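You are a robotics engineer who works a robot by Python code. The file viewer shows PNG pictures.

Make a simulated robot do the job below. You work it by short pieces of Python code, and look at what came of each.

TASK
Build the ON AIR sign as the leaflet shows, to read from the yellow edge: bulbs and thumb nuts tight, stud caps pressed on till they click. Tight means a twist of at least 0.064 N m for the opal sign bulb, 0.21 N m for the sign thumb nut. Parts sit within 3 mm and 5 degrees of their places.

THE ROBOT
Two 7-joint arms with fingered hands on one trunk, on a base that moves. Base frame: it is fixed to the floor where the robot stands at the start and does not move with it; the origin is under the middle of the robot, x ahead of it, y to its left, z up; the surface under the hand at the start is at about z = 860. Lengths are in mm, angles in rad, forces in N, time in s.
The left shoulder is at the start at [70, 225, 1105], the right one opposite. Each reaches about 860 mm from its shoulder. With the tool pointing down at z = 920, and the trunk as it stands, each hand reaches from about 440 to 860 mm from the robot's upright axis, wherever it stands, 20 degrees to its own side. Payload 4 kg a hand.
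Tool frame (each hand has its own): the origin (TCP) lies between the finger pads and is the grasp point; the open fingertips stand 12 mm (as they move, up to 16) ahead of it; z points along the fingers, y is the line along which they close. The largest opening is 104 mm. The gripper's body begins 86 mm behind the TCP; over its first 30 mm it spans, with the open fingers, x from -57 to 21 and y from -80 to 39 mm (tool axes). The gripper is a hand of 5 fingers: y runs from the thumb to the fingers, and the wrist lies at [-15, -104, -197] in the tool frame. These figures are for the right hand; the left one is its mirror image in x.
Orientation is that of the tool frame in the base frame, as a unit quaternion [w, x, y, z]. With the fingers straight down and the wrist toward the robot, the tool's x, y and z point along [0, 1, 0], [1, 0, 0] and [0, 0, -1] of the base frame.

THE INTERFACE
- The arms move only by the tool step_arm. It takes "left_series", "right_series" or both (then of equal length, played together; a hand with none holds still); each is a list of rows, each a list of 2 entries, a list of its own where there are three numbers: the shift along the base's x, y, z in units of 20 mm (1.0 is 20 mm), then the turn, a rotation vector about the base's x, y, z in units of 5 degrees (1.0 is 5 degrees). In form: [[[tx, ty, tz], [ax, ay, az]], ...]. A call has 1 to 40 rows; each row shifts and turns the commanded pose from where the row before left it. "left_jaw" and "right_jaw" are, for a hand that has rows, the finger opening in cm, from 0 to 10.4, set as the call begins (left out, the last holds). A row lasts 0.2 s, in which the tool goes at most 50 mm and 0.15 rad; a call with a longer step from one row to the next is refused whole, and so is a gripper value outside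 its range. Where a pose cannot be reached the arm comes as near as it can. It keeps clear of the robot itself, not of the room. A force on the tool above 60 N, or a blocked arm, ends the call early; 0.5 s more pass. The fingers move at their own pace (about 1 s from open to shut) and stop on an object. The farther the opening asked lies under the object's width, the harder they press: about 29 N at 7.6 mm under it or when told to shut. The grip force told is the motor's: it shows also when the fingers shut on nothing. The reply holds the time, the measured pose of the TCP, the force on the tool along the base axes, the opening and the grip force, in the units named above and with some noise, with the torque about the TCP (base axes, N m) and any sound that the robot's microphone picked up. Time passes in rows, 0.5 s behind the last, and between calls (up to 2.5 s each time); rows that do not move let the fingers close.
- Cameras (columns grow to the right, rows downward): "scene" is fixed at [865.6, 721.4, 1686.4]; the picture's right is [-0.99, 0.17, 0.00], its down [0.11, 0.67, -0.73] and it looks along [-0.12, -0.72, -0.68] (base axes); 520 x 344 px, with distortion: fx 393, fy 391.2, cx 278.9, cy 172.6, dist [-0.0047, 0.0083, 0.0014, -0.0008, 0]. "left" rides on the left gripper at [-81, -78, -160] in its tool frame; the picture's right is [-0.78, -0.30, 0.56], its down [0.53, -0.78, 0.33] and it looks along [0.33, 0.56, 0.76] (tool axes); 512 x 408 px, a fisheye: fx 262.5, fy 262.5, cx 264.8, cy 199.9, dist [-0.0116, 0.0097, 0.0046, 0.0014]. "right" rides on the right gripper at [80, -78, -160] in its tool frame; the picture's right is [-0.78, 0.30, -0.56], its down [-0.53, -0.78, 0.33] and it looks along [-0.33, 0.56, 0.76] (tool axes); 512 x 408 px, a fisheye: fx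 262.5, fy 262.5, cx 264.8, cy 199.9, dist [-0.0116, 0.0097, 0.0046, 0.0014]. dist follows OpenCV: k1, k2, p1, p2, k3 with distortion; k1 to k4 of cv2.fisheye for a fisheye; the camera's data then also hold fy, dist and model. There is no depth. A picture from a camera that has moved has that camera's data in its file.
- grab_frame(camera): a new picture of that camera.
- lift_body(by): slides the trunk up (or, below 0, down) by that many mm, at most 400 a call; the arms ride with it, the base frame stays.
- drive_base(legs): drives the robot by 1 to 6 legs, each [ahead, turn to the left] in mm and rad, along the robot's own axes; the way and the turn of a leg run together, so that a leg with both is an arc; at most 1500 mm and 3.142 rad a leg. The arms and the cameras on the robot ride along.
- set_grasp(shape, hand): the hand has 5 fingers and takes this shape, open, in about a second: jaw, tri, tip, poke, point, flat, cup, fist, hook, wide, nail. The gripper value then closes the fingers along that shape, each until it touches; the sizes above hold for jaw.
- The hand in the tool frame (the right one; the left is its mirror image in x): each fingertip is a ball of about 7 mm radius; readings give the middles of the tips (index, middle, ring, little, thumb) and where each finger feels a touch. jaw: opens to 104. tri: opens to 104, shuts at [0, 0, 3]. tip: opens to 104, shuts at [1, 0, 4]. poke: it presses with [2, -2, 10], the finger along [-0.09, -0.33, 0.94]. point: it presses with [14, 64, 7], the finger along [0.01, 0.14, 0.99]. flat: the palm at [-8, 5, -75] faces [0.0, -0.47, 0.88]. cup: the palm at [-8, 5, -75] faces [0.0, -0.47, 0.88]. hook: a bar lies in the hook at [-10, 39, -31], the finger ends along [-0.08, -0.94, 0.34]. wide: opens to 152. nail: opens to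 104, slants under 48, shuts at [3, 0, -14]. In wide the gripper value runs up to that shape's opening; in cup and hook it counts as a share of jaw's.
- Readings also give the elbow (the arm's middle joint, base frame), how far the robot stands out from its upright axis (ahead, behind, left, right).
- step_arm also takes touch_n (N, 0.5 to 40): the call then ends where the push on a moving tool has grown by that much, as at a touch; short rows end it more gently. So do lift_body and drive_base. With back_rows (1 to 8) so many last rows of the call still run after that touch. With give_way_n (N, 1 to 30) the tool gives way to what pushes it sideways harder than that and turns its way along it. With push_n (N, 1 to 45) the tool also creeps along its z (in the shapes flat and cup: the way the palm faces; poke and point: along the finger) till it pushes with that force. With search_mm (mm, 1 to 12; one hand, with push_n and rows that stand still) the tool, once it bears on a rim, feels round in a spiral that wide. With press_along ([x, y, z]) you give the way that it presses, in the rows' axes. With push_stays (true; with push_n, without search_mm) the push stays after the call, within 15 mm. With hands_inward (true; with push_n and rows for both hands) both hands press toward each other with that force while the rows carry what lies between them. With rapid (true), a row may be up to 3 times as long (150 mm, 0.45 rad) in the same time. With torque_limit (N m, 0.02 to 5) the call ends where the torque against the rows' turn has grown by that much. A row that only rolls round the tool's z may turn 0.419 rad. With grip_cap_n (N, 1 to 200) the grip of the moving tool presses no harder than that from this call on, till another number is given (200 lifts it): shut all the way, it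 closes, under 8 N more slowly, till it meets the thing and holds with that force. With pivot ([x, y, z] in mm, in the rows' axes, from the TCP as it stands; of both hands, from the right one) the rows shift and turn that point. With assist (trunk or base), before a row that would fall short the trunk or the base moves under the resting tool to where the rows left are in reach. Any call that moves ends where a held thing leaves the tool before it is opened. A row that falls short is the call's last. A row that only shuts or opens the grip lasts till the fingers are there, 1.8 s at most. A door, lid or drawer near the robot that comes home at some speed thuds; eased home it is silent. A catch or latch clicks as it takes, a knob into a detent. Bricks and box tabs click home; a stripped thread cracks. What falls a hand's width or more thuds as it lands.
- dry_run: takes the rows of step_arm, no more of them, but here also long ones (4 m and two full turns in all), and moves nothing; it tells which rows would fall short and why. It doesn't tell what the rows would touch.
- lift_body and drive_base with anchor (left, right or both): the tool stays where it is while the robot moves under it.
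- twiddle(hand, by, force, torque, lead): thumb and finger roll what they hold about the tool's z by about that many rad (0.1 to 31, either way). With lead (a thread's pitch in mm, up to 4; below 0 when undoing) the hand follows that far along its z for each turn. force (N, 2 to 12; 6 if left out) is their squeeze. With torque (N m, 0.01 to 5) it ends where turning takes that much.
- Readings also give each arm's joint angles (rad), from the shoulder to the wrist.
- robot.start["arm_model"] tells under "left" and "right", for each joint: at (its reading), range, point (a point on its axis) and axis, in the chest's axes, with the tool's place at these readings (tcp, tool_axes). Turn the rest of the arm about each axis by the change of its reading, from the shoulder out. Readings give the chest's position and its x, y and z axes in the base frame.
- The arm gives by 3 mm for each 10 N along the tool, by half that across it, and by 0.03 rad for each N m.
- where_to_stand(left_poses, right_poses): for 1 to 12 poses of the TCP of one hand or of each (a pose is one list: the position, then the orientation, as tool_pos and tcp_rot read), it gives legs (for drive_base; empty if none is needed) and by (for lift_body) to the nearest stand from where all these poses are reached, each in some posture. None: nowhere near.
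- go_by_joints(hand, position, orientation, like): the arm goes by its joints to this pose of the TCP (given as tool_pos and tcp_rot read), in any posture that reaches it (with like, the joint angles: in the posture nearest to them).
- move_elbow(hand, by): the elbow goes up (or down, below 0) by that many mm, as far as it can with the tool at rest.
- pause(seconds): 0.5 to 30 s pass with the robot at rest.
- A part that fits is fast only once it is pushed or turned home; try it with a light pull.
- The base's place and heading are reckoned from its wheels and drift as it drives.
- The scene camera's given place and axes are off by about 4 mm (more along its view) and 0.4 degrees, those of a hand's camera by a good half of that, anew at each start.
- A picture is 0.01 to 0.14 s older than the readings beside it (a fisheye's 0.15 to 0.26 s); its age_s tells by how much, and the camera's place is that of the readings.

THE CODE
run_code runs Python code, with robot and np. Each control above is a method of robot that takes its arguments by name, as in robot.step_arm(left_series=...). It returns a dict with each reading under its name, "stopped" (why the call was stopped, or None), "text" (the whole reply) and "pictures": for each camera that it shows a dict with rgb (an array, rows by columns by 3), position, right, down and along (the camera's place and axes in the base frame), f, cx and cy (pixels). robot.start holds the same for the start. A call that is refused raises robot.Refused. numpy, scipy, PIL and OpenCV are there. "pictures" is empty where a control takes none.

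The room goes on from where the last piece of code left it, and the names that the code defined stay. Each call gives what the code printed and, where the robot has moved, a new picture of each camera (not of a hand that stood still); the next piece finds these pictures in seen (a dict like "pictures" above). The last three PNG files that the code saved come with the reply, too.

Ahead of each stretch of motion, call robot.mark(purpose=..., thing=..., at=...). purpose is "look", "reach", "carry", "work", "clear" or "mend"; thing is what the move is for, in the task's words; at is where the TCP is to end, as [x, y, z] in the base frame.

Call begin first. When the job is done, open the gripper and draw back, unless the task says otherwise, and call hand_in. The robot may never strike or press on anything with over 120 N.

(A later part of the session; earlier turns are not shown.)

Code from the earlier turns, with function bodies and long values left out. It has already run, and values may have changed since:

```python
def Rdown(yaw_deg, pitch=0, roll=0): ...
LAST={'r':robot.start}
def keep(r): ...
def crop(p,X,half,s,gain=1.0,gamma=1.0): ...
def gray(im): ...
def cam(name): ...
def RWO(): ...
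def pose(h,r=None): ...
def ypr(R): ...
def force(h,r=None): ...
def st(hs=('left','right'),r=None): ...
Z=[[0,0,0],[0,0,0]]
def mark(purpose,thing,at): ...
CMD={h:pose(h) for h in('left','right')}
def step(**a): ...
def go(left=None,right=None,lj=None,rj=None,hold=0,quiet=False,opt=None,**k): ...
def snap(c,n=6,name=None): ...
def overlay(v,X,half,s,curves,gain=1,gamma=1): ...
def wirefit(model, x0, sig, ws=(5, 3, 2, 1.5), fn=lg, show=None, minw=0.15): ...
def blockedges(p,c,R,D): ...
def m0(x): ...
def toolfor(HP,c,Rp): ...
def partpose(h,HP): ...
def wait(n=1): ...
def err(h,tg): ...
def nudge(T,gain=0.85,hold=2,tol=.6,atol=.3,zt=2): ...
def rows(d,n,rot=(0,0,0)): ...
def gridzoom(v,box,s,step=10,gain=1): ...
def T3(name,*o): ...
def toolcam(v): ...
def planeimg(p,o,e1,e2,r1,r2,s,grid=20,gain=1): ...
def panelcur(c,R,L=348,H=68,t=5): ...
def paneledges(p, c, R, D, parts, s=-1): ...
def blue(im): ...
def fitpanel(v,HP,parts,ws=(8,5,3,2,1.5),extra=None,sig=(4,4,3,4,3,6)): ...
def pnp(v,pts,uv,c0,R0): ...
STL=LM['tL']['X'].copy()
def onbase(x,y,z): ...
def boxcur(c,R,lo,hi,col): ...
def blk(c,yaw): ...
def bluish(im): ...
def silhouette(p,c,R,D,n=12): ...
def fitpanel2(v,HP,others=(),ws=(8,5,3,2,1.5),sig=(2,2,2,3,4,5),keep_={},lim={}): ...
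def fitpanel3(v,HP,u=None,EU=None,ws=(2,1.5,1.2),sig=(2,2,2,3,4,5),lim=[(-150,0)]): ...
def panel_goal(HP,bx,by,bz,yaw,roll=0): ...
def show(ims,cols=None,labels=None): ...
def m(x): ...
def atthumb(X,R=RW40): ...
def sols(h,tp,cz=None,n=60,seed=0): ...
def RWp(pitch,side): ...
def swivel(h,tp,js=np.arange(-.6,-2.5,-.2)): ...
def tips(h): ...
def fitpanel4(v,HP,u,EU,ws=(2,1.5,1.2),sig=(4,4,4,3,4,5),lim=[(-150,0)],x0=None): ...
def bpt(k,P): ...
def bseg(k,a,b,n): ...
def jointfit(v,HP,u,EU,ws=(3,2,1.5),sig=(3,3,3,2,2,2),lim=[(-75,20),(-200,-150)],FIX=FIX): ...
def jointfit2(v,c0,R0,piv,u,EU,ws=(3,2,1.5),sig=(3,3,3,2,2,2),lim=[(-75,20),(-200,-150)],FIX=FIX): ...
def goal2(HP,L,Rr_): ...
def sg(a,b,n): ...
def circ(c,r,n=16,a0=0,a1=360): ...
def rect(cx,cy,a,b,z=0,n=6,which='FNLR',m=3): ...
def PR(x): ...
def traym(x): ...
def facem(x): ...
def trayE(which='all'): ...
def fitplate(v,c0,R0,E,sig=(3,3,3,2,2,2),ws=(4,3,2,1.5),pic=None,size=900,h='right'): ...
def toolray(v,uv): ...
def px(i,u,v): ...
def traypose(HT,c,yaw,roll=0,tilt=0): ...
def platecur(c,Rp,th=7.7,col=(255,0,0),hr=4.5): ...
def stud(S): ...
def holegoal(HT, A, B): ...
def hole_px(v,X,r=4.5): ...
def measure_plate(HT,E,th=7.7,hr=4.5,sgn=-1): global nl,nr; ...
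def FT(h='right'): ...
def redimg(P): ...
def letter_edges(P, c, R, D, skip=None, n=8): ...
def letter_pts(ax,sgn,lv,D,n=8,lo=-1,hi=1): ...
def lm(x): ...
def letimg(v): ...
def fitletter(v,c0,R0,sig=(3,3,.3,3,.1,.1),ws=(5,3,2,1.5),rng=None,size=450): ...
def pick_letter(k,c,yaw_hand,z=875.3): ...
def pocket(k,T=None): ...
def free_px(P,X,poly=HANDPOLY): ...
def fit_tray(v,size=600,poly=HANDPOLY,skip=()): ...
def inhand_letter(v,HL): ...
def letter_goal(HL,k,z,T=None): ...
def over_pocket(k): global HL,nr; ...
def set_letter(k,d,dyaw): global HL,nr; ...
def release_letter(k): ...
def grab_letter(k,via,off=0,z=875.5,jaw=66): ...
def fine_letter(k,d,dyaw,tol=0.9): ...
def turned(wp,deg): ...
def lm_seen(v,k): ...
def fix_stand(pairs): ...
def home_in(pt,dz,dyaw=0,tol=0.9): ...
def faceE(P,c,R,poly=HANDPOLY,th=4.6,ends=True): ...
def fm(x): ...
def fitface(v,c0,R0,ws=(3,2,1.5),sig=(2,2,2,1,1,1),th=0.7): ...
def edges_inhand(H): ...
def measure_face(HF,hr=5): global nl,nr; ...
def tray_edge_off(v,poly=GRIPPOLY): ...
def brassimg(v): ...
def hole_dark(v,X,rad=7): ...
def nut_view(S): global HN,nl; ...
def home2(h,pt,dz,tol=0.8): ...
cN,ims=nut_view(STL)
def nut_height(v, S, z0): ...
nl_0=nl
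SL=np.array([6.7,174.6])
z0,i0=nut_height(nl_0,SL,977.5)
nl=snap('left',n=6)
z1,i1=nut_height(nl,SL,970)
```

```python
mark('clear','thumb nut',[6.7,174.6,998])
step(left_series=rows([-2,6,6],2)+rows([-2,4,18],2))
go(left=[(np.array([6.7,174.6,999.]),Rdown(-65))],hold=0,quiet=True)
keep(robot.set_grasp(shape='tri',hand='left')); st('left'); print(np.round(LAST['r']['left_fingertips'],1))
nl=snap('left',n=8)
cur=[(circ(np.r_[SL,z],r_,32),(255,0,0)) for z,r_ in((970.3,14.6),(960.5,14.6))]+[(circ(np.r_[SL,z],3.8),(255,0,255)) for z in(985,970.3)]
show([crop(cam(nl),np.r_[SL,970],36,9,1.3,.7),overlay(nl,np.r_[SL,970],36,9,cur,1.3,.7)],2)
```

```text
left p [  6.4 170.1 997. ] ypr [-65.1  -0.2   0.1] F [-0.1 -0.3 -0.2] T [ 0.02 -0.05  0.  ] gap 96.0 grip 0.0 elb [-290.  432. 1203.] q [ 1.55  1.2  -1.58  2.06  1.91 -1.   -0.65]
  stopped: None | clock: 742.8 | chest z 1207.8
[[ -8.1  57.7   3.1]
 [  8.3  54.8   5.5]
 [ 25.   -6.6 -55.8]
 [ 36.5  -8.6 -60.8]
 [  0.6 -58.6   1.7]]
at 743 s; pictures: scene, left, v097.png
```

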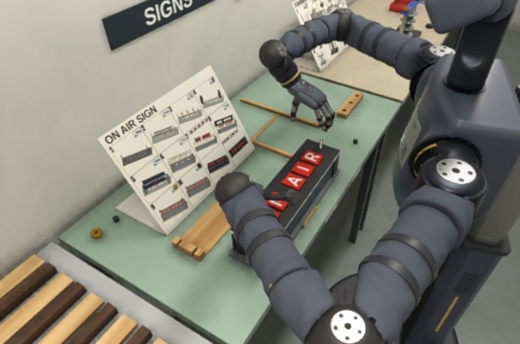

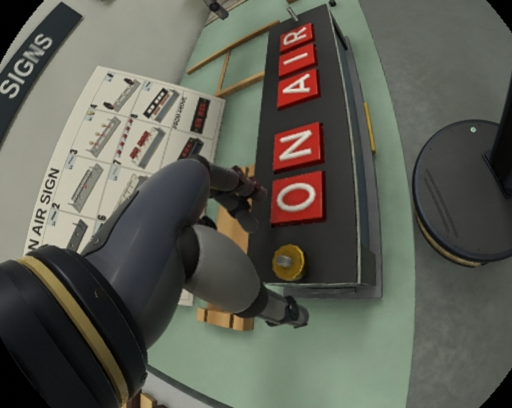

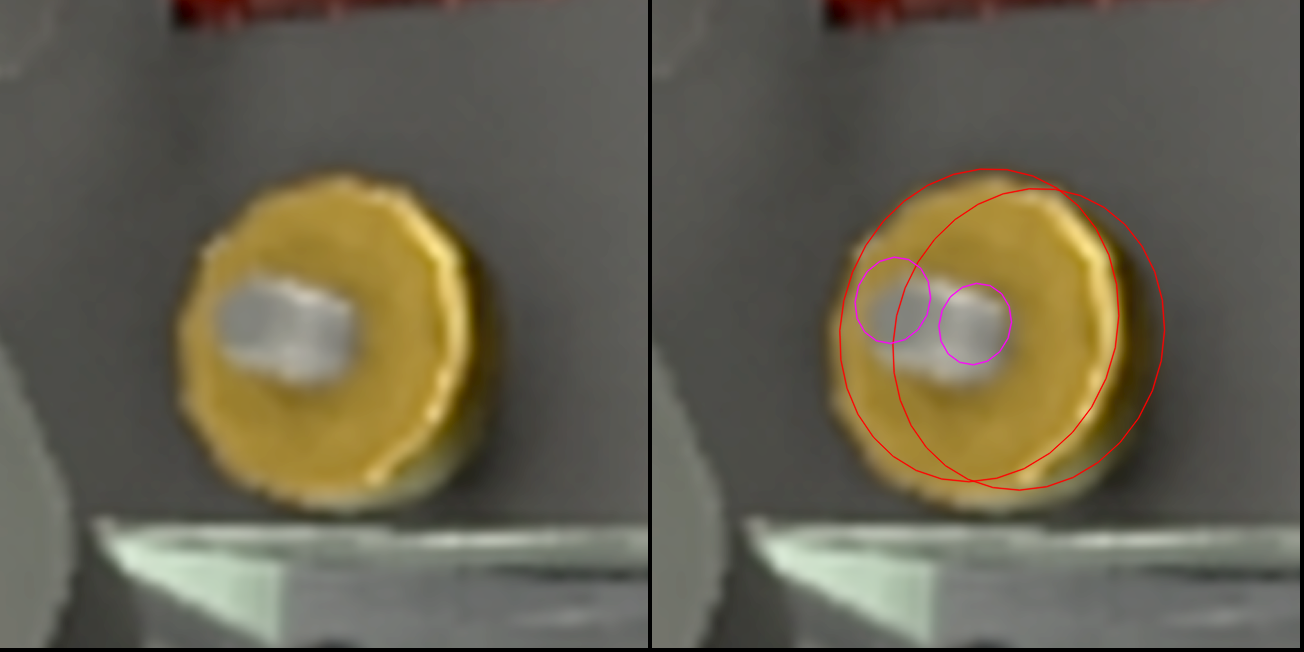

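```python
CMD['left']=pose('left')
SL=np.array([7.3,175.5])
mark('reach','thumb nut',np.r_[SL,970])
go(left=[(np.r_[SL,988.],Rdown(-65))],lj=40,hold=3); print(tips('left')[[0,1,4]])
e=SL-pose('left')[0][:2]
r=step(left_series=rows([e[0]*.6,e[1]*.6,-6],1)+rows([0,0,970.2-pose('left')[0][2]+6],4)+[Z],touch_n=3); st('left'); print(tips('left')[[0,1,4]])
if pose('left')[0][2]<972.5:
    r=step(left_series=[Z]*4,left_jaw=1.0,grip_cap_n=200); st('left'); print(tips('left')[[0,1,4]])
nl=snap('left',n=4); show([crop(cam(nl),np.r_[SL,970],42,7.5,1.3,.7)])
```

```text
left p [  7.8 175.7 988.5] ypr [-65.1  -0.2   0.1] F [-0.4 -0.3  0. ] T [0.   0.   0.05] gap 41.4 grip 2.8 elb [-293.  427. 1208.] q [ 1.52  1.2  -1.61  2.04  1.9  -0.98 -0.68]
  stopped: None | clock: 744.1 | left_mean force: [0.19, -0.37, -0.21] | right_mean force: [-0.08, -0.04, 0.03] | left joints allow a turn about the tool's z of: [2.793, -2.967] | chest z 1212.9
[[ 12.5 147.2 985.8]
 [ 27.9 154.3 984.7]
 [ -4.8 202.4 985.2]]
left p [  6.7 173.9 970.9] ypr [-65.1  -0.2   0.1] F [ 0.1 -0.9  0.5] T [-0.    0.04 -0.01] gap 39.7 grip 0.1 elb [-291.  429. 1203.] q [ 1.48  1.2  -1.62  2.04  1.88 -0.94 -0.7 ]
  stopped: None | clock: 745.6 | left joints allow a turn about the tool's z of: [2.793, -2.967] | chest z 1212.9
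[[ 11.4 145.4 968.2]
 [ 25.7 153.6 967.3]
 [ -5.2 199.2 968. ]]
left p [  7.4 177.3 970.6] ypr [-64.9  -0.4   0.1] F [-1.1  3.5  0.3] T [-0.05 -0.04  0.05] gap 15.2 grip 18.8 elb [-294.  429. 1200.] q [ 1.48  1.2  -1.62  2.04  1.88 -0.94 -0.7 ]
  stopped: None | clock: 747.5 | left_mean force: [1.23, 2.66, 0.52] | left_touch: [[-8.9, 12.8, 4.0], [8.0, 12.3, 2.1], -, -, [-0.1, -15.0, 2.3]] | right_mean force: [0.01, -0.25, -0.09] | left joints allow a turn about the tool's z of: [2.793, -2.967] | chest z 1213.3
[[  5.8 160.4 966. ]
 [ 20.7 169.1 969.2]
 [  0.7 192.  967.7]]
at 748 s; pictures: scene, left, v098.png
```

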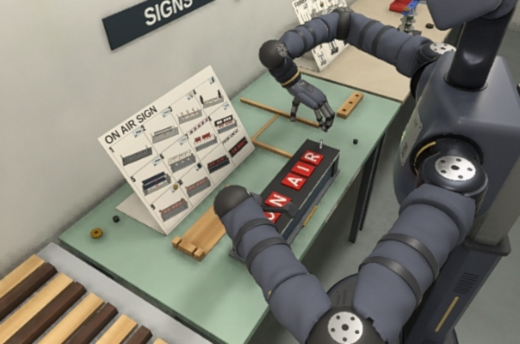

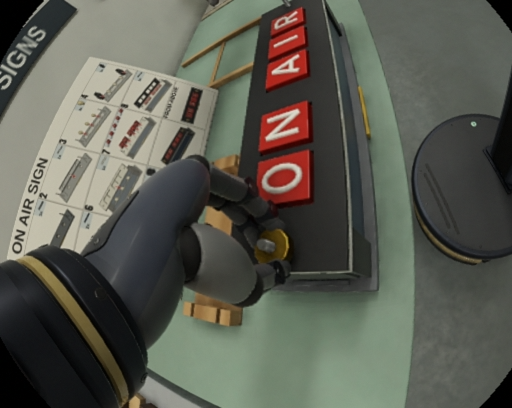

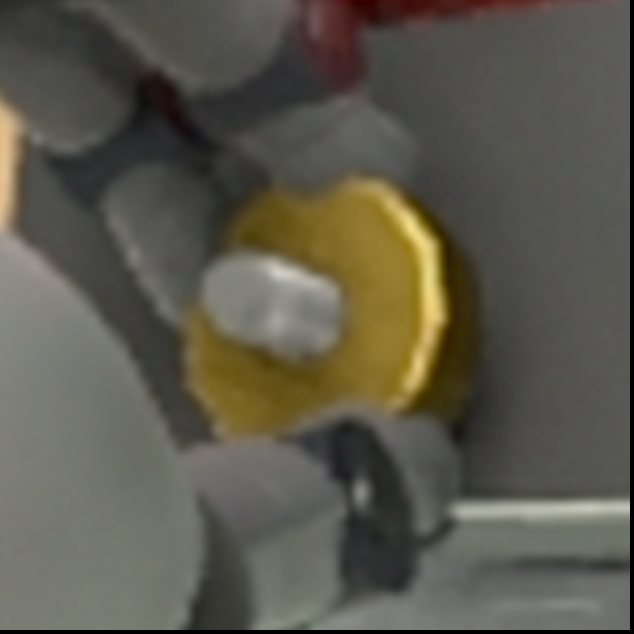

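```python
print(pose('left'),pose('right'))
```

```text
(array([  7.38424689, 177.29113561, 970.6       ]), array([[ 0.90524934,  0.42487808, -0.00149853],
       [ 0.42487888, -0.90522938,  0.00614136],
       [ 0.00125282, -0.00619616, -0.99998002]])) (array([  40.34533455, -192.78995915, 1036.9       ]), array([[ 0.25569369, -0.9667526 ,  0.00318628],
       [-0.96675018, -0.2557034 , -0.00314009],
       [ 0.00385043, -0.00227744, -0.99998999]]))
at 748 s; pictures: none, as the robot has not moved
```

```python
print(LAST['r']['text'])
print(CMD['left'][0], ypr(CMD['left'][1]))
nl=snap('left',n=4); sc=snap('scene',n=4)
p,R=pose('left')
show([crop(cam(nl),np.r_[7,175,970],60,5,1.3,.7),crop(cam(sc),np.r_[7,175,970],40,7.5,1.3,.7)],2)
r=robot.dry_run(left_series=rows([0,0,0],20,[0,0,-120])); print(r['text'])
```

```text
clock: 747.5
left_tool_pos: [814.9, 139.4, 970.6]
left_tcp_rot: [-0.003, 0.993, -0.122, 0.001]
left_contact_force: [1.3, 3.4, 0.3]
left_mean force: [1.23, 2.66, 0.52]
left_ft_torque: [-0.06, 0.0, 0.05]
left_finger_gap: 15.2
left_gripper_force: 18.8
left_shape: tri
left_fingertips: [[-8.6, 14.7, 4.5], [8.6, 13.1, 1.3], [24.6, -4.4, -65.6], [36.3, -6.2, -70.7], [0.2, -16.1, 3.0]]
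left_touch: [[-8.9, 12.8, 4.0], [8.0, 12.3, 2.1], -, -, [-0.1, -15.0, 2.3]]
left_joint angles: [1.485, 1.201, -1.62, 2.037, 1.88, -0.942, -0.698]
left_elbow: [740.2, 525.0, 1199.9]
right_tool_pos: [606.8, -168.4, 1036.9]
right_tcp_rot: [-0.001, -0.542, 0.84, -0.002]
right_contact_force: [-0.4, 0.0, 0.3]
right_mean force: [0.01, -0.25, -0.09]
right_ft_torque: [0.01, 0.0, -0.01]
right_finger_gap: 80.7
right_gripper_force: 0.0
right_shape: wide
right_fingertips: [[6.1, 46.8, 4.3], [-10.7, 46.9, 4.7], [-26.3, 48.2, 0.1], [-42.4, 44.8, -13.1], [0.4, -47.2, 3.2]]
right_joint angles: [1.597, 0.7, -1.536, 1.869, -0.927, 1.847, 1.272]
right_elbow: [466.9, -391.6, 1219.9]
left joints allow a turn about the tool's z of: [2.793, -2.967]
trunk travel left (down, up): [-710.0, 230.0]
robot x, y, heading: [336.1, 129.3, -0.425]
stands out: [534.0, 270.0, 595.0, 486.0]
chest position: [335.8, 130.9, 1213.3]
chest axes: [[0.9112, -0.412, -0.0001], [0.412, 0.9112, -0.0008], [0.0004, 0.0007, 1.0]]
[  7.00691299 175.38842553 969.7       ] [-65.  -0.   0.]
every row is in reach
left fingertips at the last pose, as now bent (base frame): [[810.0, 154.0, 966.0], [799.0, 141.0, 968.0], [800.0, 117.0, 1035.0], [794.0, 108.0, 1040.0], [826.0, 127.0, 967.0]]
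at 748 s; pictures: scene, v099.png
```

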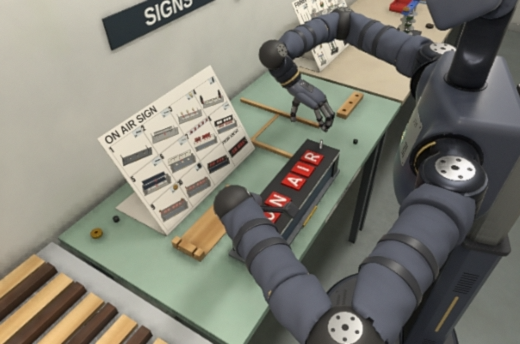

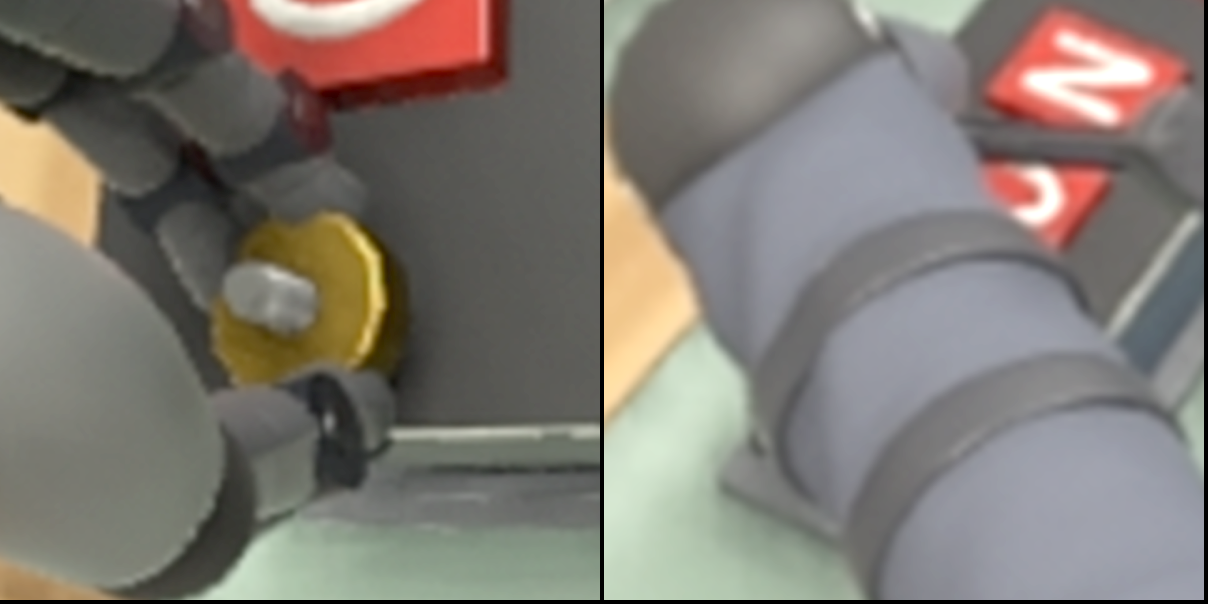

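```python
p,R=pose('left'); r=LAST['r']
T=[p+R@np.array(t) for t in r['left_fingertips']]
TT=[p+R@np.array(t) for t in r['left_touch'] if not isinstance(t,str) and t is not None]
print(np.round(T,1),np.round(TT,1))
cur=[(circ(T[i],7,24),(0,255,0)) for i in (0,1,4)]+[(circ(t,1,8),(0,255,255)) for t in TT]+[(circ(np.r_[7.2,175.3,z],14.5,32),(255,0,0)) for z in (971,959)]+[(circ(np.r_[7.2,175.3,z],3.7,32),(255,0,255)) for z in (985,971)]
show([crop(cam(nl),np.r_[7,175,970],42,10,1.3,.7),overlay(nl,np.r_[7,175,970],42,10,cur,1.3,.7)],2)
```

```text
[[   5.8  160.4  966. ]
 [  20.7  169.1  969.2]
 [  27.9  191.3 1036.3]
 [  37.7  197.9 1041.4]
 [   0.7  192.   967.7]] [[  4.8 161.9 966.5]
 [ 19.8 169.6 968.4]
 [  0.9 190.8 968.4]]
at 748 s; pictures: v100.png
```

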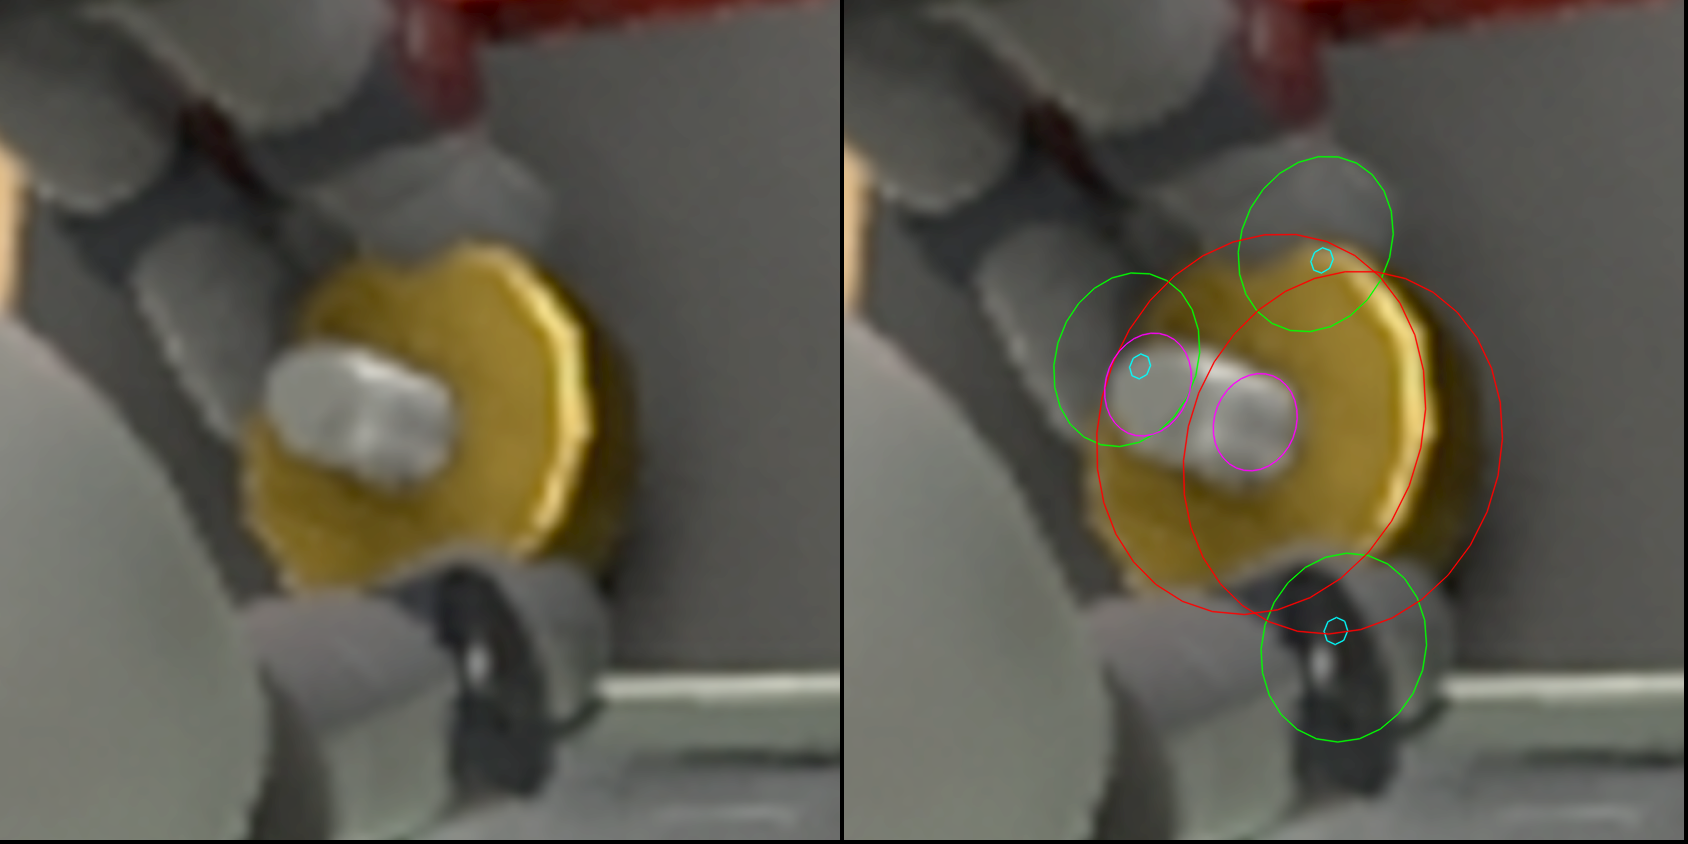

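```python
mark('work','left thumb nut',[7,175.4,970])
r=step(left_series=rows([0,0,0],20,[0,0,-40]),torque_limit=0.22)
st('left'); print(r['left_fingertips'],r['left_touch'])
nl2=snap('left',n=4)
show([crop(cam(nl),np.r_[7,175,970],42,8,1.3,.7),crop(cam(nl2),np.r_[7,175,970],42,8,1.3,.7)],2)
```

```text
left p [ 12.5 172.3 971.6] ypr [-104.7    0.2    0.5] F [ 7.6 -6.2  3. ] T [-0.01 -0.02  0.01] gap 9.5 grip 1.4 elb [-228.  412. 1193.] q [ 1.45  1.   -1.56  1.78  2.13 -1.34 -1.4 ]
  stopped: None | clock: 753.2 | left_touch: [[-9.2, 13.1, 4.4], [5.4, 7.5, 2.6], -, -, [6.7, -10.6, 0.7]] | left joints allow a turn about the tool's z of: [2.094, -3.665] | chest z 1215.5
[[-8.5, 14.7, 4.5], [8.7, 12.2, 3.0], [25.1, -5.7, -60.3], [35.9, -7.9, -66.0], [8.2, -10.8, 1.9]] [[-9.2, 13.1, 4.4], [5.4, 7.5, 2.6], None, None, [6.7, -10.6, 0.7]]
at 753 s; pictures: scene, left, v101.png
```

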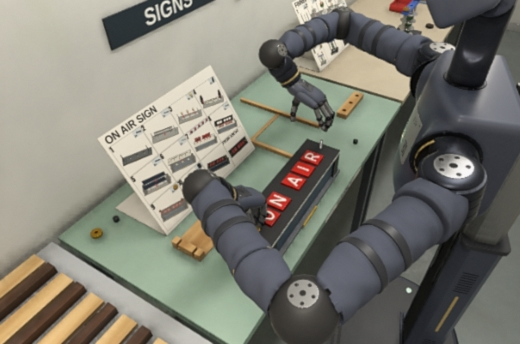

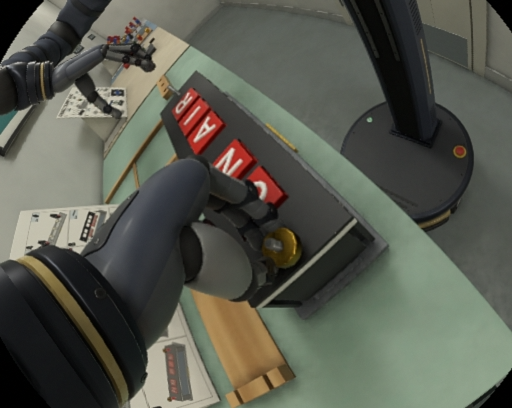

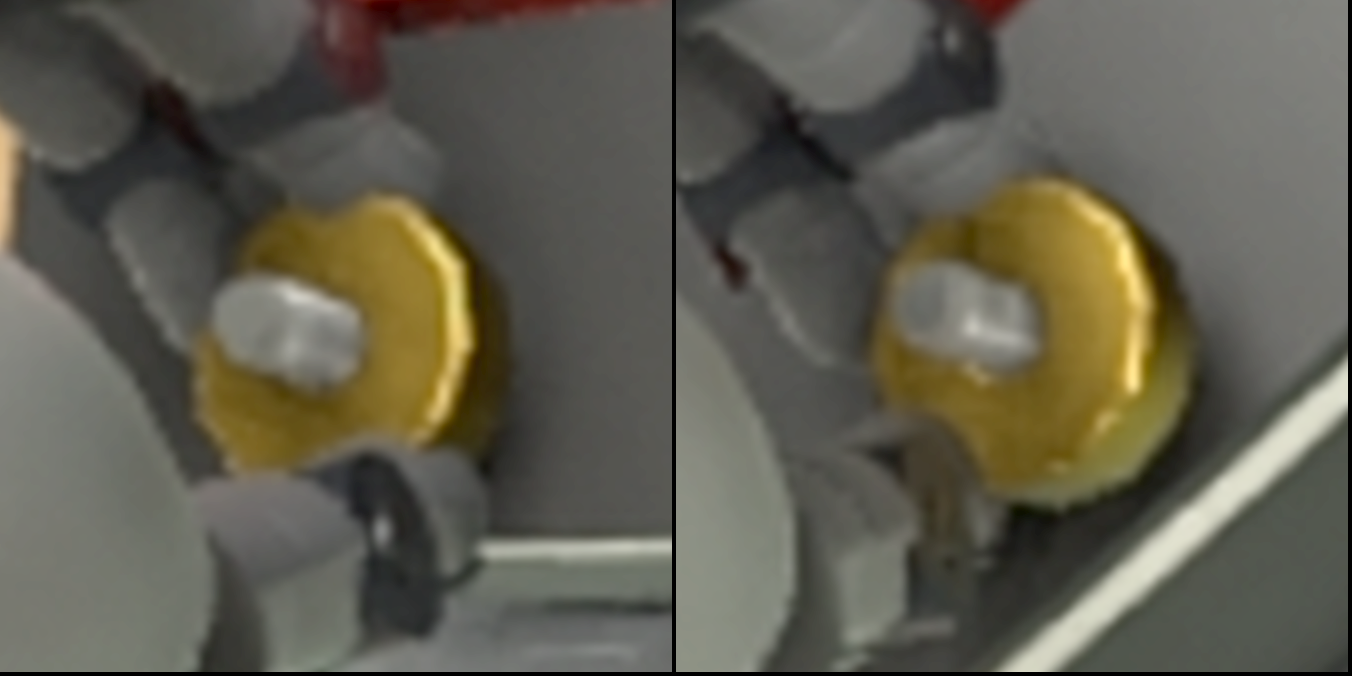

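```python
mark('mend','left thumb nut',[7,175.4,969])
print(CMD['left'][0],ypr(CMD['left'][1]))
r=step(left_series=[Z]*3,left_jaw=3.6)
st('left'); print(r['left_fingertips'],r['left_touch'])
nl2=snap('left',n=6)
p,R=pose('left')
T=[p+R@np.array(t) for t in r['left_fingertips']]
cur=[(circ(T[i],7,24),(0,255,0)) for i in (0,1,4)]+[(circ(np.r_[7.2,175.3,z],14,32),(255,0,0)) for z in (970,957)]+[(circ(np.r_[7.2,175.3,z],3.7,32),(255,0,255)) for z in (985,970)]
show([crop(cam(nl2),np.r_[7,175,970],48,9,1.3,.7),overlay(nl2,np.r_[7,175,970],48,9,cur,1.3,.7)],2)
```

```text
[  7.00691299 175.38842553 969.7       ] [-105.   -0.    0.]
left p [ 11.5 173.7 969.9] ypr [-104.7    0.2    0.5] F [-0.6 -0.5 -0.8] T [ 0.01  0.01 -0.01] gap 33.7 grip 0.1 elb [-228.  412. 1193.] q [ 1.45  1.   -1.55  1.78  2.13 -1.35 -1.4 ]
  stopped: None | clock: 755.0 | left_mean force: [0.6, -1.87, -0.11] | right_mean force: [-0.03, 0.12, -0.08] | left joints allow a turn about the tool's z of: [2.094, -3.665] | chest z 1214.3
Traceback (most recent call last):
  File "code218", line 4, in <module>
    st('left'); print(r['left_fingertips'],r['left_touch'])
                                           ~^^^^^^^^^^^^^^
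KeyError: 'left_touch'
at 755 s; pictures: scene, left
```

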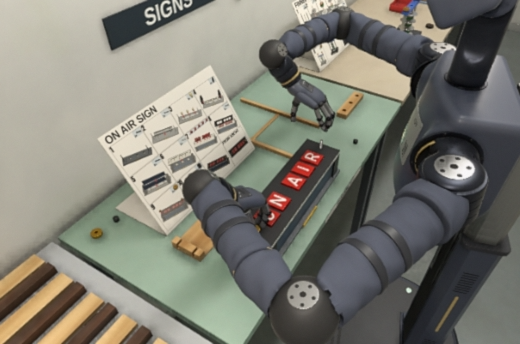

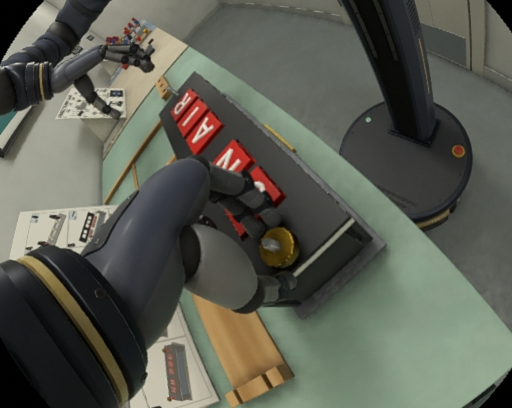

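```python
r=LAST['r']; print(r['left_fingertips'])
nl2=snap('left',n=8)
p,R=pose('left')
T=[p+R@np.array(t) for t in r['left_fingertips']]
cur=[(circ(T[i],7,24),(0,255,0)) for i in (0,1,4)]+[(circ(np.r_[7.2,175.3,z],14,32),(255,0,0)) for z in (970,957)]+[(circ(np.r_[7.2,175.3,z],3.7,32),(255,0,255)) for z in (985,970)]
show([crop(cam(nl2),np.r_[7,175,970],48,9,1.3,.7),overlay(nl2,np.r_[7,175,970],48,9,cur,1.3,.7)],2)
```

```text
[[-9.2, 25.0, 4.2], [8.8, 25.2, 4.6], [24.8, -6.8, -56.0], [36.2, -9.0, -61.7], [0.1, -25.7, 3.0]]
at 755 s; pictures: v102.png
```

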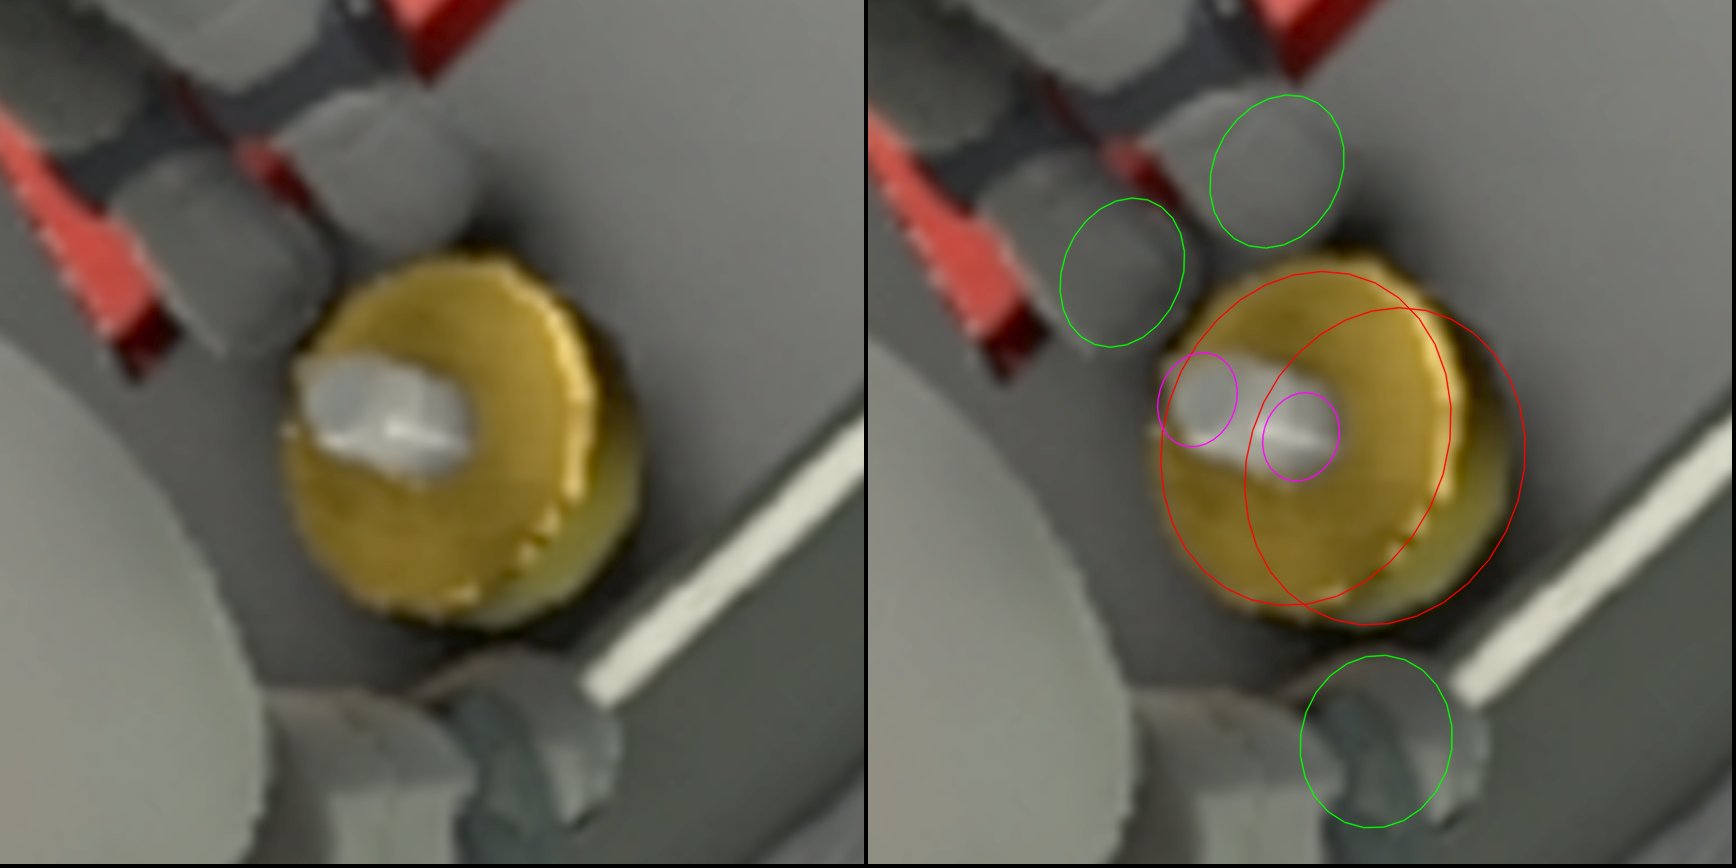

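```python
SL=np.array([7.2,175.3])
def tq(h,S):
    r=LAST['r']; p,R=pose(h); F,T=force(h); Fm=r.get(h+'_mean force'); Fm=F if Fm is None else RWO().T@np.array(Fm)
    d=np.r_[p[:2]-S[:2],0]/1000
    Ta=T[2]+np.cross(d,F)[2]
    tp=np.array(r[h+'_fingertips'])
    print('yaw %.1f'%ypr(R)[0],'z',p[2],'nut in tool',np.round((R.T@(np.r_[S[:2],p[2]]-p))[:2],1),'F tool',np.round(R.T@F,1),'Tz',round(T[2],3),'T axis %.3f'%Ta,'gap',r[h+'_finger_gap'],'grip',r[h+'_gripper_force'],'\n   tips',tp[[0,1,4]].tolist(),'touch',r.get(h+'_touch'),r['stopped'],[l for l in r['text'].split('\n') if 'sound' in l or 'hear' in l])
    return Ta
CMD['left']=pose('left'); p,R=pose('left')
mark('reach','left thumb nut',[9.5,174.5,969.5])
r=step(left_series=rows(R@np.array([-1.6,0,0.3]),1)+[Z]*1); tq('left',SL)
r=step(left_series=[Z]*4,left_jaw=0,grip_cap_n=200); tq('left',SL)
```

```text
yaw -104.8 z 970.3 nut in tool [0.7 0.6] F tool [ 0.9 -0.  -2. ] Tz 0.01 T axis 0.009 gap 33.6 grip 0.1 
   tips [[-9.2, 25.0, 4.2], [8.8, 25.2, 4.6], [0.1, -25.7, 3.0]] touch [[-13.4, 25.7, 11.0], None, None, None, None] None []
yaw -104.7 z 969.9 nut in tool [1.8 1.3] F tool [-0.7 -1.2 -2. ] Tz -0.02 T axis -0.021 gap 18.2 grip 29.2 
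   tips [[-9.0, 17.4, 4.2], [8.9, 16.2, 4.4], [0.8, -19.1, 3.9]] touch [[-7.9, 14.1, 4.6], [7.1, 13.0, 3.9], None, None, [0.1, -13.6, 3.0]] None []
at 757 s; pictures: scene, left
```

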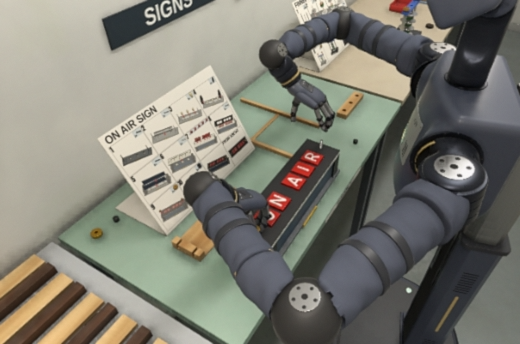

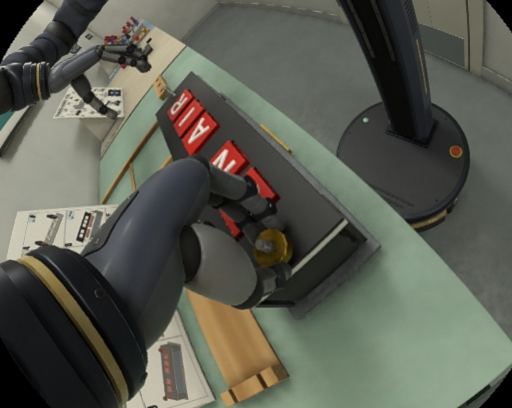

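```python
CMD['left']=(np.array([5.5,175.8,969.4]),Rdown(-105,0,0))
mark('work','left thumb nut',[7,175.4,969.5])
r=step(left_series=rows([0,0,0],4,[0,0,-10])); tq('left',SL)
```

```text
yaw -114.2 z 969.7 nut in tool [-0.4  1.6] F tool [ 3.4  0.3 -0.1] Tz 0.2 T axis 0.194 gap 17.9 grip 29.6 
   tips [[-9.6, 17.8, 3.7], [9.0, 15.9, 2.7], [-3.6, -19.2, 2.7]] touch [[-8.4, 14.2, 5.1], [6.5, 10.6, 3.3], None, None, [-2.9, -14.0, 3.6]] None []
at 758 s; pictures: scene, left
```

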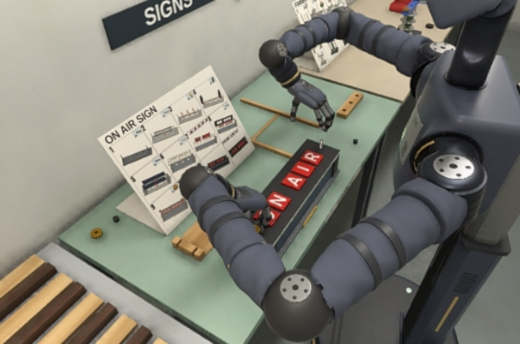

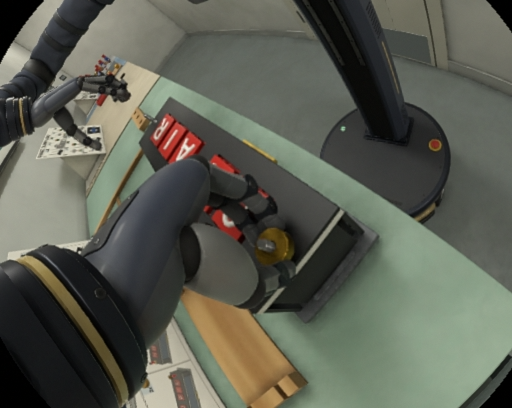

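```python
r=step(left_series=rows([0,0,0],3,[0,0,-6])); tq('left',SL)
```

```text
yaw -120.9 z 970.4 nut in tool [2.4 1.8] F tool [-1.3 -1.6 -0.7] Tz 0.02 T axis 0.019 gap 15.7 grip 29.0 
   tips [[-8.3, 14.1, 3.5], [9.4, 14.1, 2.3], [-2.5, -13.2, 2.8]] touch [[-8.1, 13.8, 4.7], [9.3, 12.3, 2.6], None, None, [-3.1, -13.0, 1.6]] None []
at 760 s; pictures: scene, left
```

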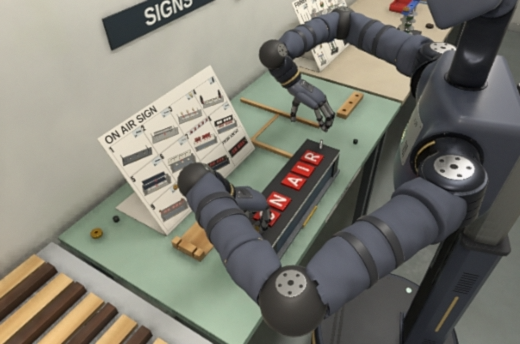

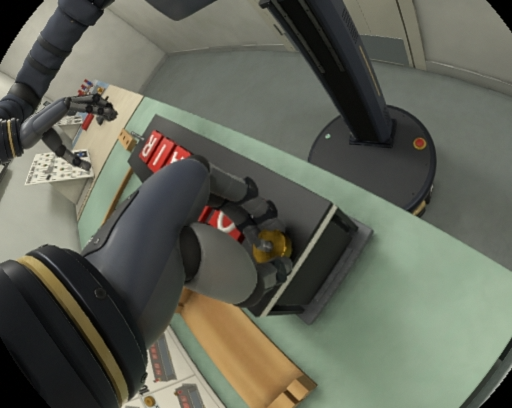

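```python
for i in range(3):
    wait(); tq('left',SL)
nl3=snap('left',n=6); r=LAST['r']
p,R=pose('left')
T=[p+R@np.array(t) for t in r['left_fingertips']]
cur=[(circ(T[i],7,24),(0,255,0)) for i in (0,1,4)]+[(circ(np.r_[7.2,175.3,z],14.7,32),(255,0,0)) for z in (970,957)]+[(circ(np.r_[7.2,175.3,z],3.7,32),(255,0,255)) for z in (985,970)]
show([crop(cam(nl3),np.r_[7,175,970],48,9,1.3,.7),overlay(nl3,np.r_[7,175,970],48,9,cur,1.3,.7)],2)
print(r['text'])
```

```text
yaw -120.9 z 970.4 nut in tool [ 3.5 -0.3] F tool [  1.4  -3.6 -14. ] Tz 0.04 T axis 0.028 gap 14.7 grip 28.7 
   tips [[-7.5, 13.8, 4.0], [8.6, 14.5, 2.8], [-4.8, -14.6, 2.2]] touch None None []
yaw -120.9 z 969.8 nut in tool [1.7 1.3] F tool [-0.6 -1.7 -1.8] Tz 0.02 T axis 0.018 gap 13.2 grip 28.6 
   tips [[-8.8, 12.7, 4.1], [7.8, 13.6, 3.4], [-5.9, -13.3, 1.8]] touch [[-9.4, 13.1, 3.8], [8.9, 13.8, 2.5], None, None, [-4.6, -12.4, 2.7]] None []
yaw -120.9 z 969.8 nut in tool [1.8 1.4] F tool [ 0.5 -0.3 -1.3] Tz 0.06 T axis 0.059 gap 13.2 grip 28.7 
   tips [[-8.8, 12.7, 4.1], [7.8, 13.6, 3.4], [-5.9, -13.3, 1.8]] touch [[-9.3, 13.5, 4.5], [7.9, 12.7, 3.2], None, None, [-4.8, -12.7, 2.3]] None []
clock: 761.2
left_tool_pos: [814.2, 140.1, 969.8]
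left_tcp_rot: [0.001, 0.819, -0.574, 0.0]
left_contact_force: [0.5, -0.4, 1.3]
left_mean force: [0.99, 0.54, 1.61]
left_ft_torque: [-0.03, 0.06, 0.06]
left_finger_gap: 13.2
left_gripper_force: 28.7
left_shape: tri
left_fingertips: [[-8.8, 12.7, 4.1], [7.8, 13.6, 3.4], [25.1, -3.6, -66.3], [35.9, -5.7, -70.7], [-5.9, -13.3, 1.8]]
left_touch: [[-9.3, 13.5, 4.5], [7.9, 12.7, 3.2], -, -, [-4.8, -12.7, 2.3]]
left_joint angles: [1.442, 0.916, -1.541, 1.71, 2.129, -1.522, -1.613]
left_elbow: [792.8, 445.5, 1188.3]
right_tool_pos: [607.8, -169.6, 1038.3]
right_tcp_rot: [-0.001, -0.542, 0.84, -0.002]
right_contact_force: [-0.3, 0.6, -0.6]
right_mean force: [0.7, 0.16, -0.04]
right_ft_torque: [0.03, 0.01, -0.02]
right_finger_gap: 80.7
right_gripper_force: 0.1
right_shape: wide
right_fingertips: [[6.1, 46.8, 4.3], [-10.7, 46.9, 4.7], [-26.3, 48.2, 0.1], [-42.4, 44.8, -13.1], [0.4, -47.2, 3.2]]
right_joint angles: [1.593, 0.7, -1.538, 1.869, -0.93, 1.845, 1.271]
right_elbow: [465.2, -391.0, 1223.5]
trunk travel left (down, up): [-710.0, 230.0]
robot x, y, heading: [336.1, 129.3, -0.425]
stands out: [579.0, 270.0, 544.0, 486.0]
chest position: [336.7, 130.0, 1215.0]
chest axes: [[0.9111, -0.4121, -0.0001], [0.4121, 0.9111, -0.0001], [0.0002, 0.0, 1.0]]
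at 761 s; pictures: scene, v103.png
```

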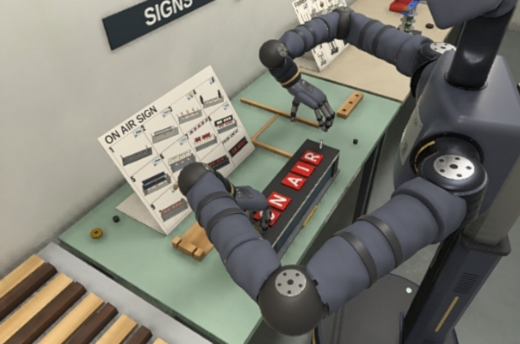

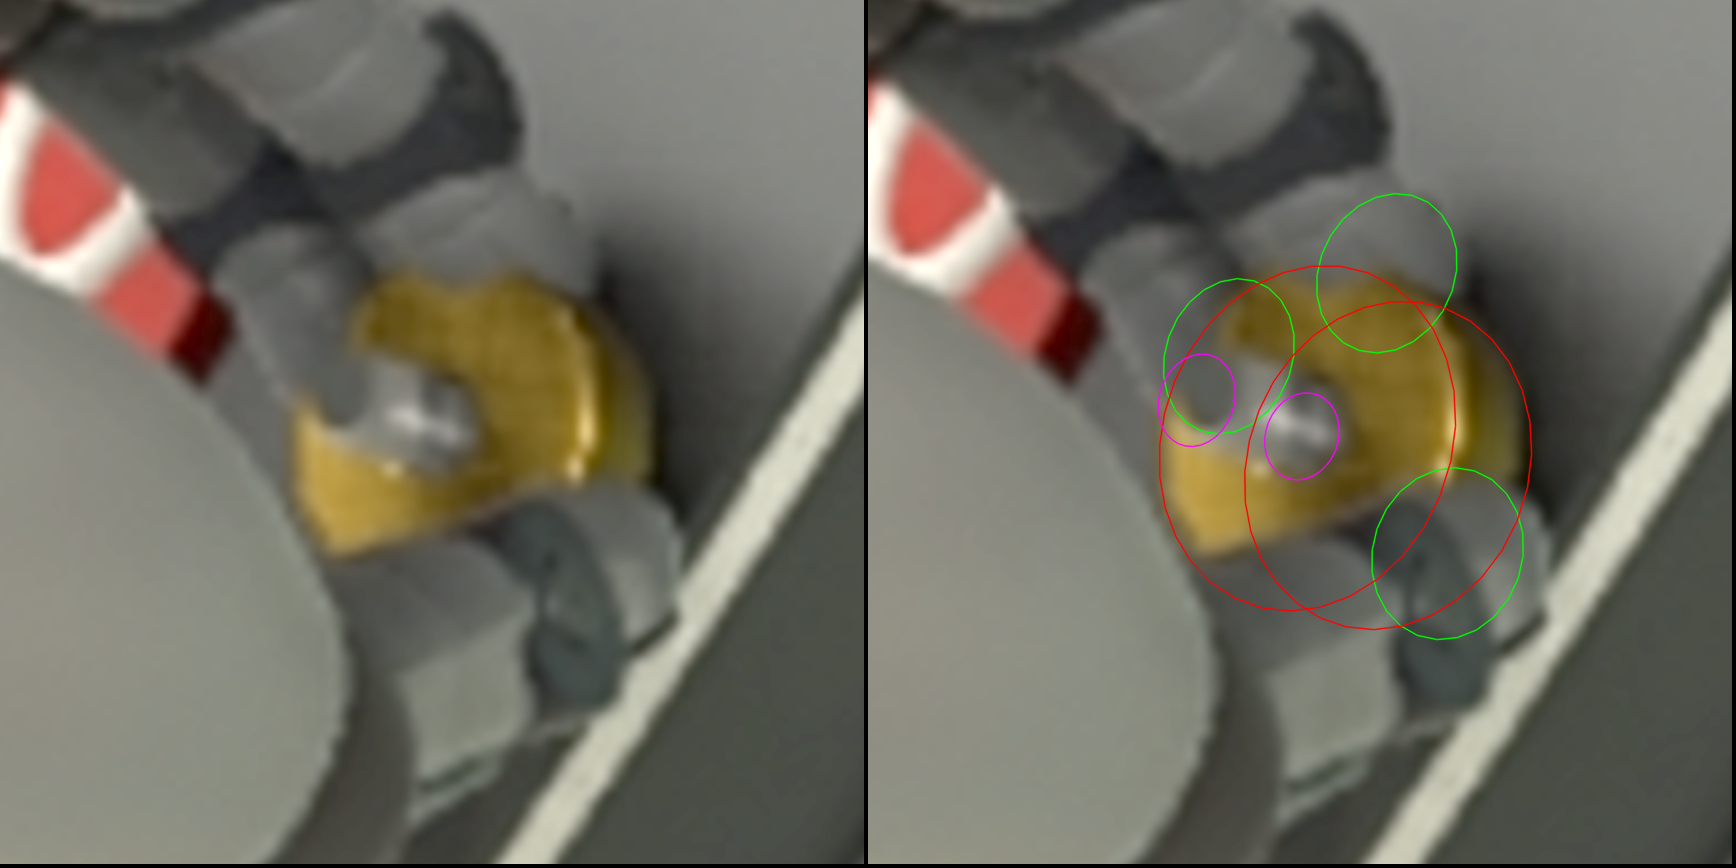

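```python
r=step(left_series=rows([0,0,0],5,[0,0,-10]),torque_limit=0.22); tq('left',SL)
```

```text
yaw -131.0 z 970.2 nut in tool [ 0.8 -0.7] F tool [ 0.7  0.4 -0.7] Tz 0.01 T axis 0.011 gap 11.3 grip 29.2 
   tips [[-8.8, 12.7, 4.1], [5.2, 13.6, 2.6], [-9.1, -14.4, 2.9]] touch [[-9.2, 12.4, 4.0], [5.6, 12.7, 2.4], None, None, [-9.3, -12.6, 3.2]] None []
at 763 s; pictures: scene, left
```

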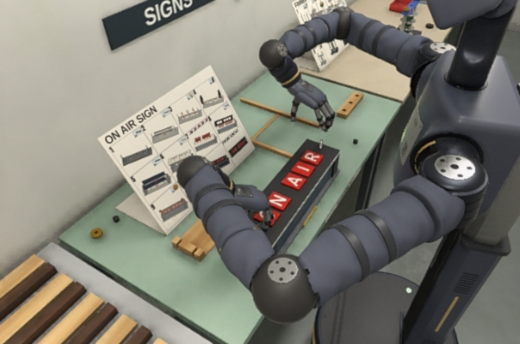

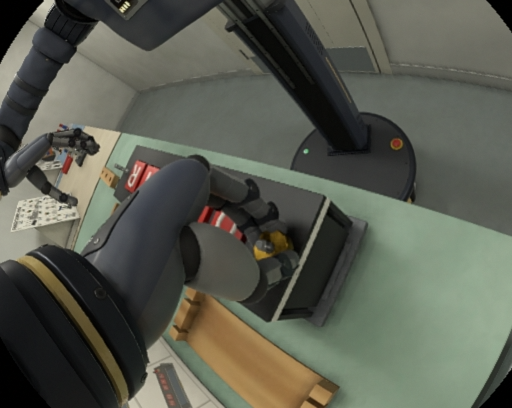

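```python
mark('mend','left thumb nut',[7,175.4,970])
r=step(left_series=[Z]*2,left_jaw=3.8); tq('left',SL)
nl3=snap('left',n=8); r=LAST['r']
p,R=pose('left')
T=[p+R@np.array(t) for t in r['left_fingertips']]
cur=[(circ(T[i],7,24),(0,255,0)) for i in (0,1,4)]+[(circ(np.r_[7.2,175.3,z],14.7,32),(255,0,0)) for z in (970,957)]+[(circ(np.r_[7.2,175.3,z],3.7,32),(255,0,255)) for z in (985,970)]
show([crop(cam(nl3),np.r_[7,175,970],48,9,1.3,.7),overlay(nl3,np.r_[7,175,970],48,9,cur,1.3,.7)],2)
```

```text
yaw -131.0 z 969.6 nut in tool [2.6 0.2] F tool [-1.  -0.7  0.2] Tz 0.01 T axis 0.008 gap 39.2 grip 0.1 
   tips [[-8.2, 27.0, 4.8], [9.0, 25.7, 4.5], [0.0, -27.0, 3.1]] touch None None []
at 764 s; pictures: scene, left, v104.png
```

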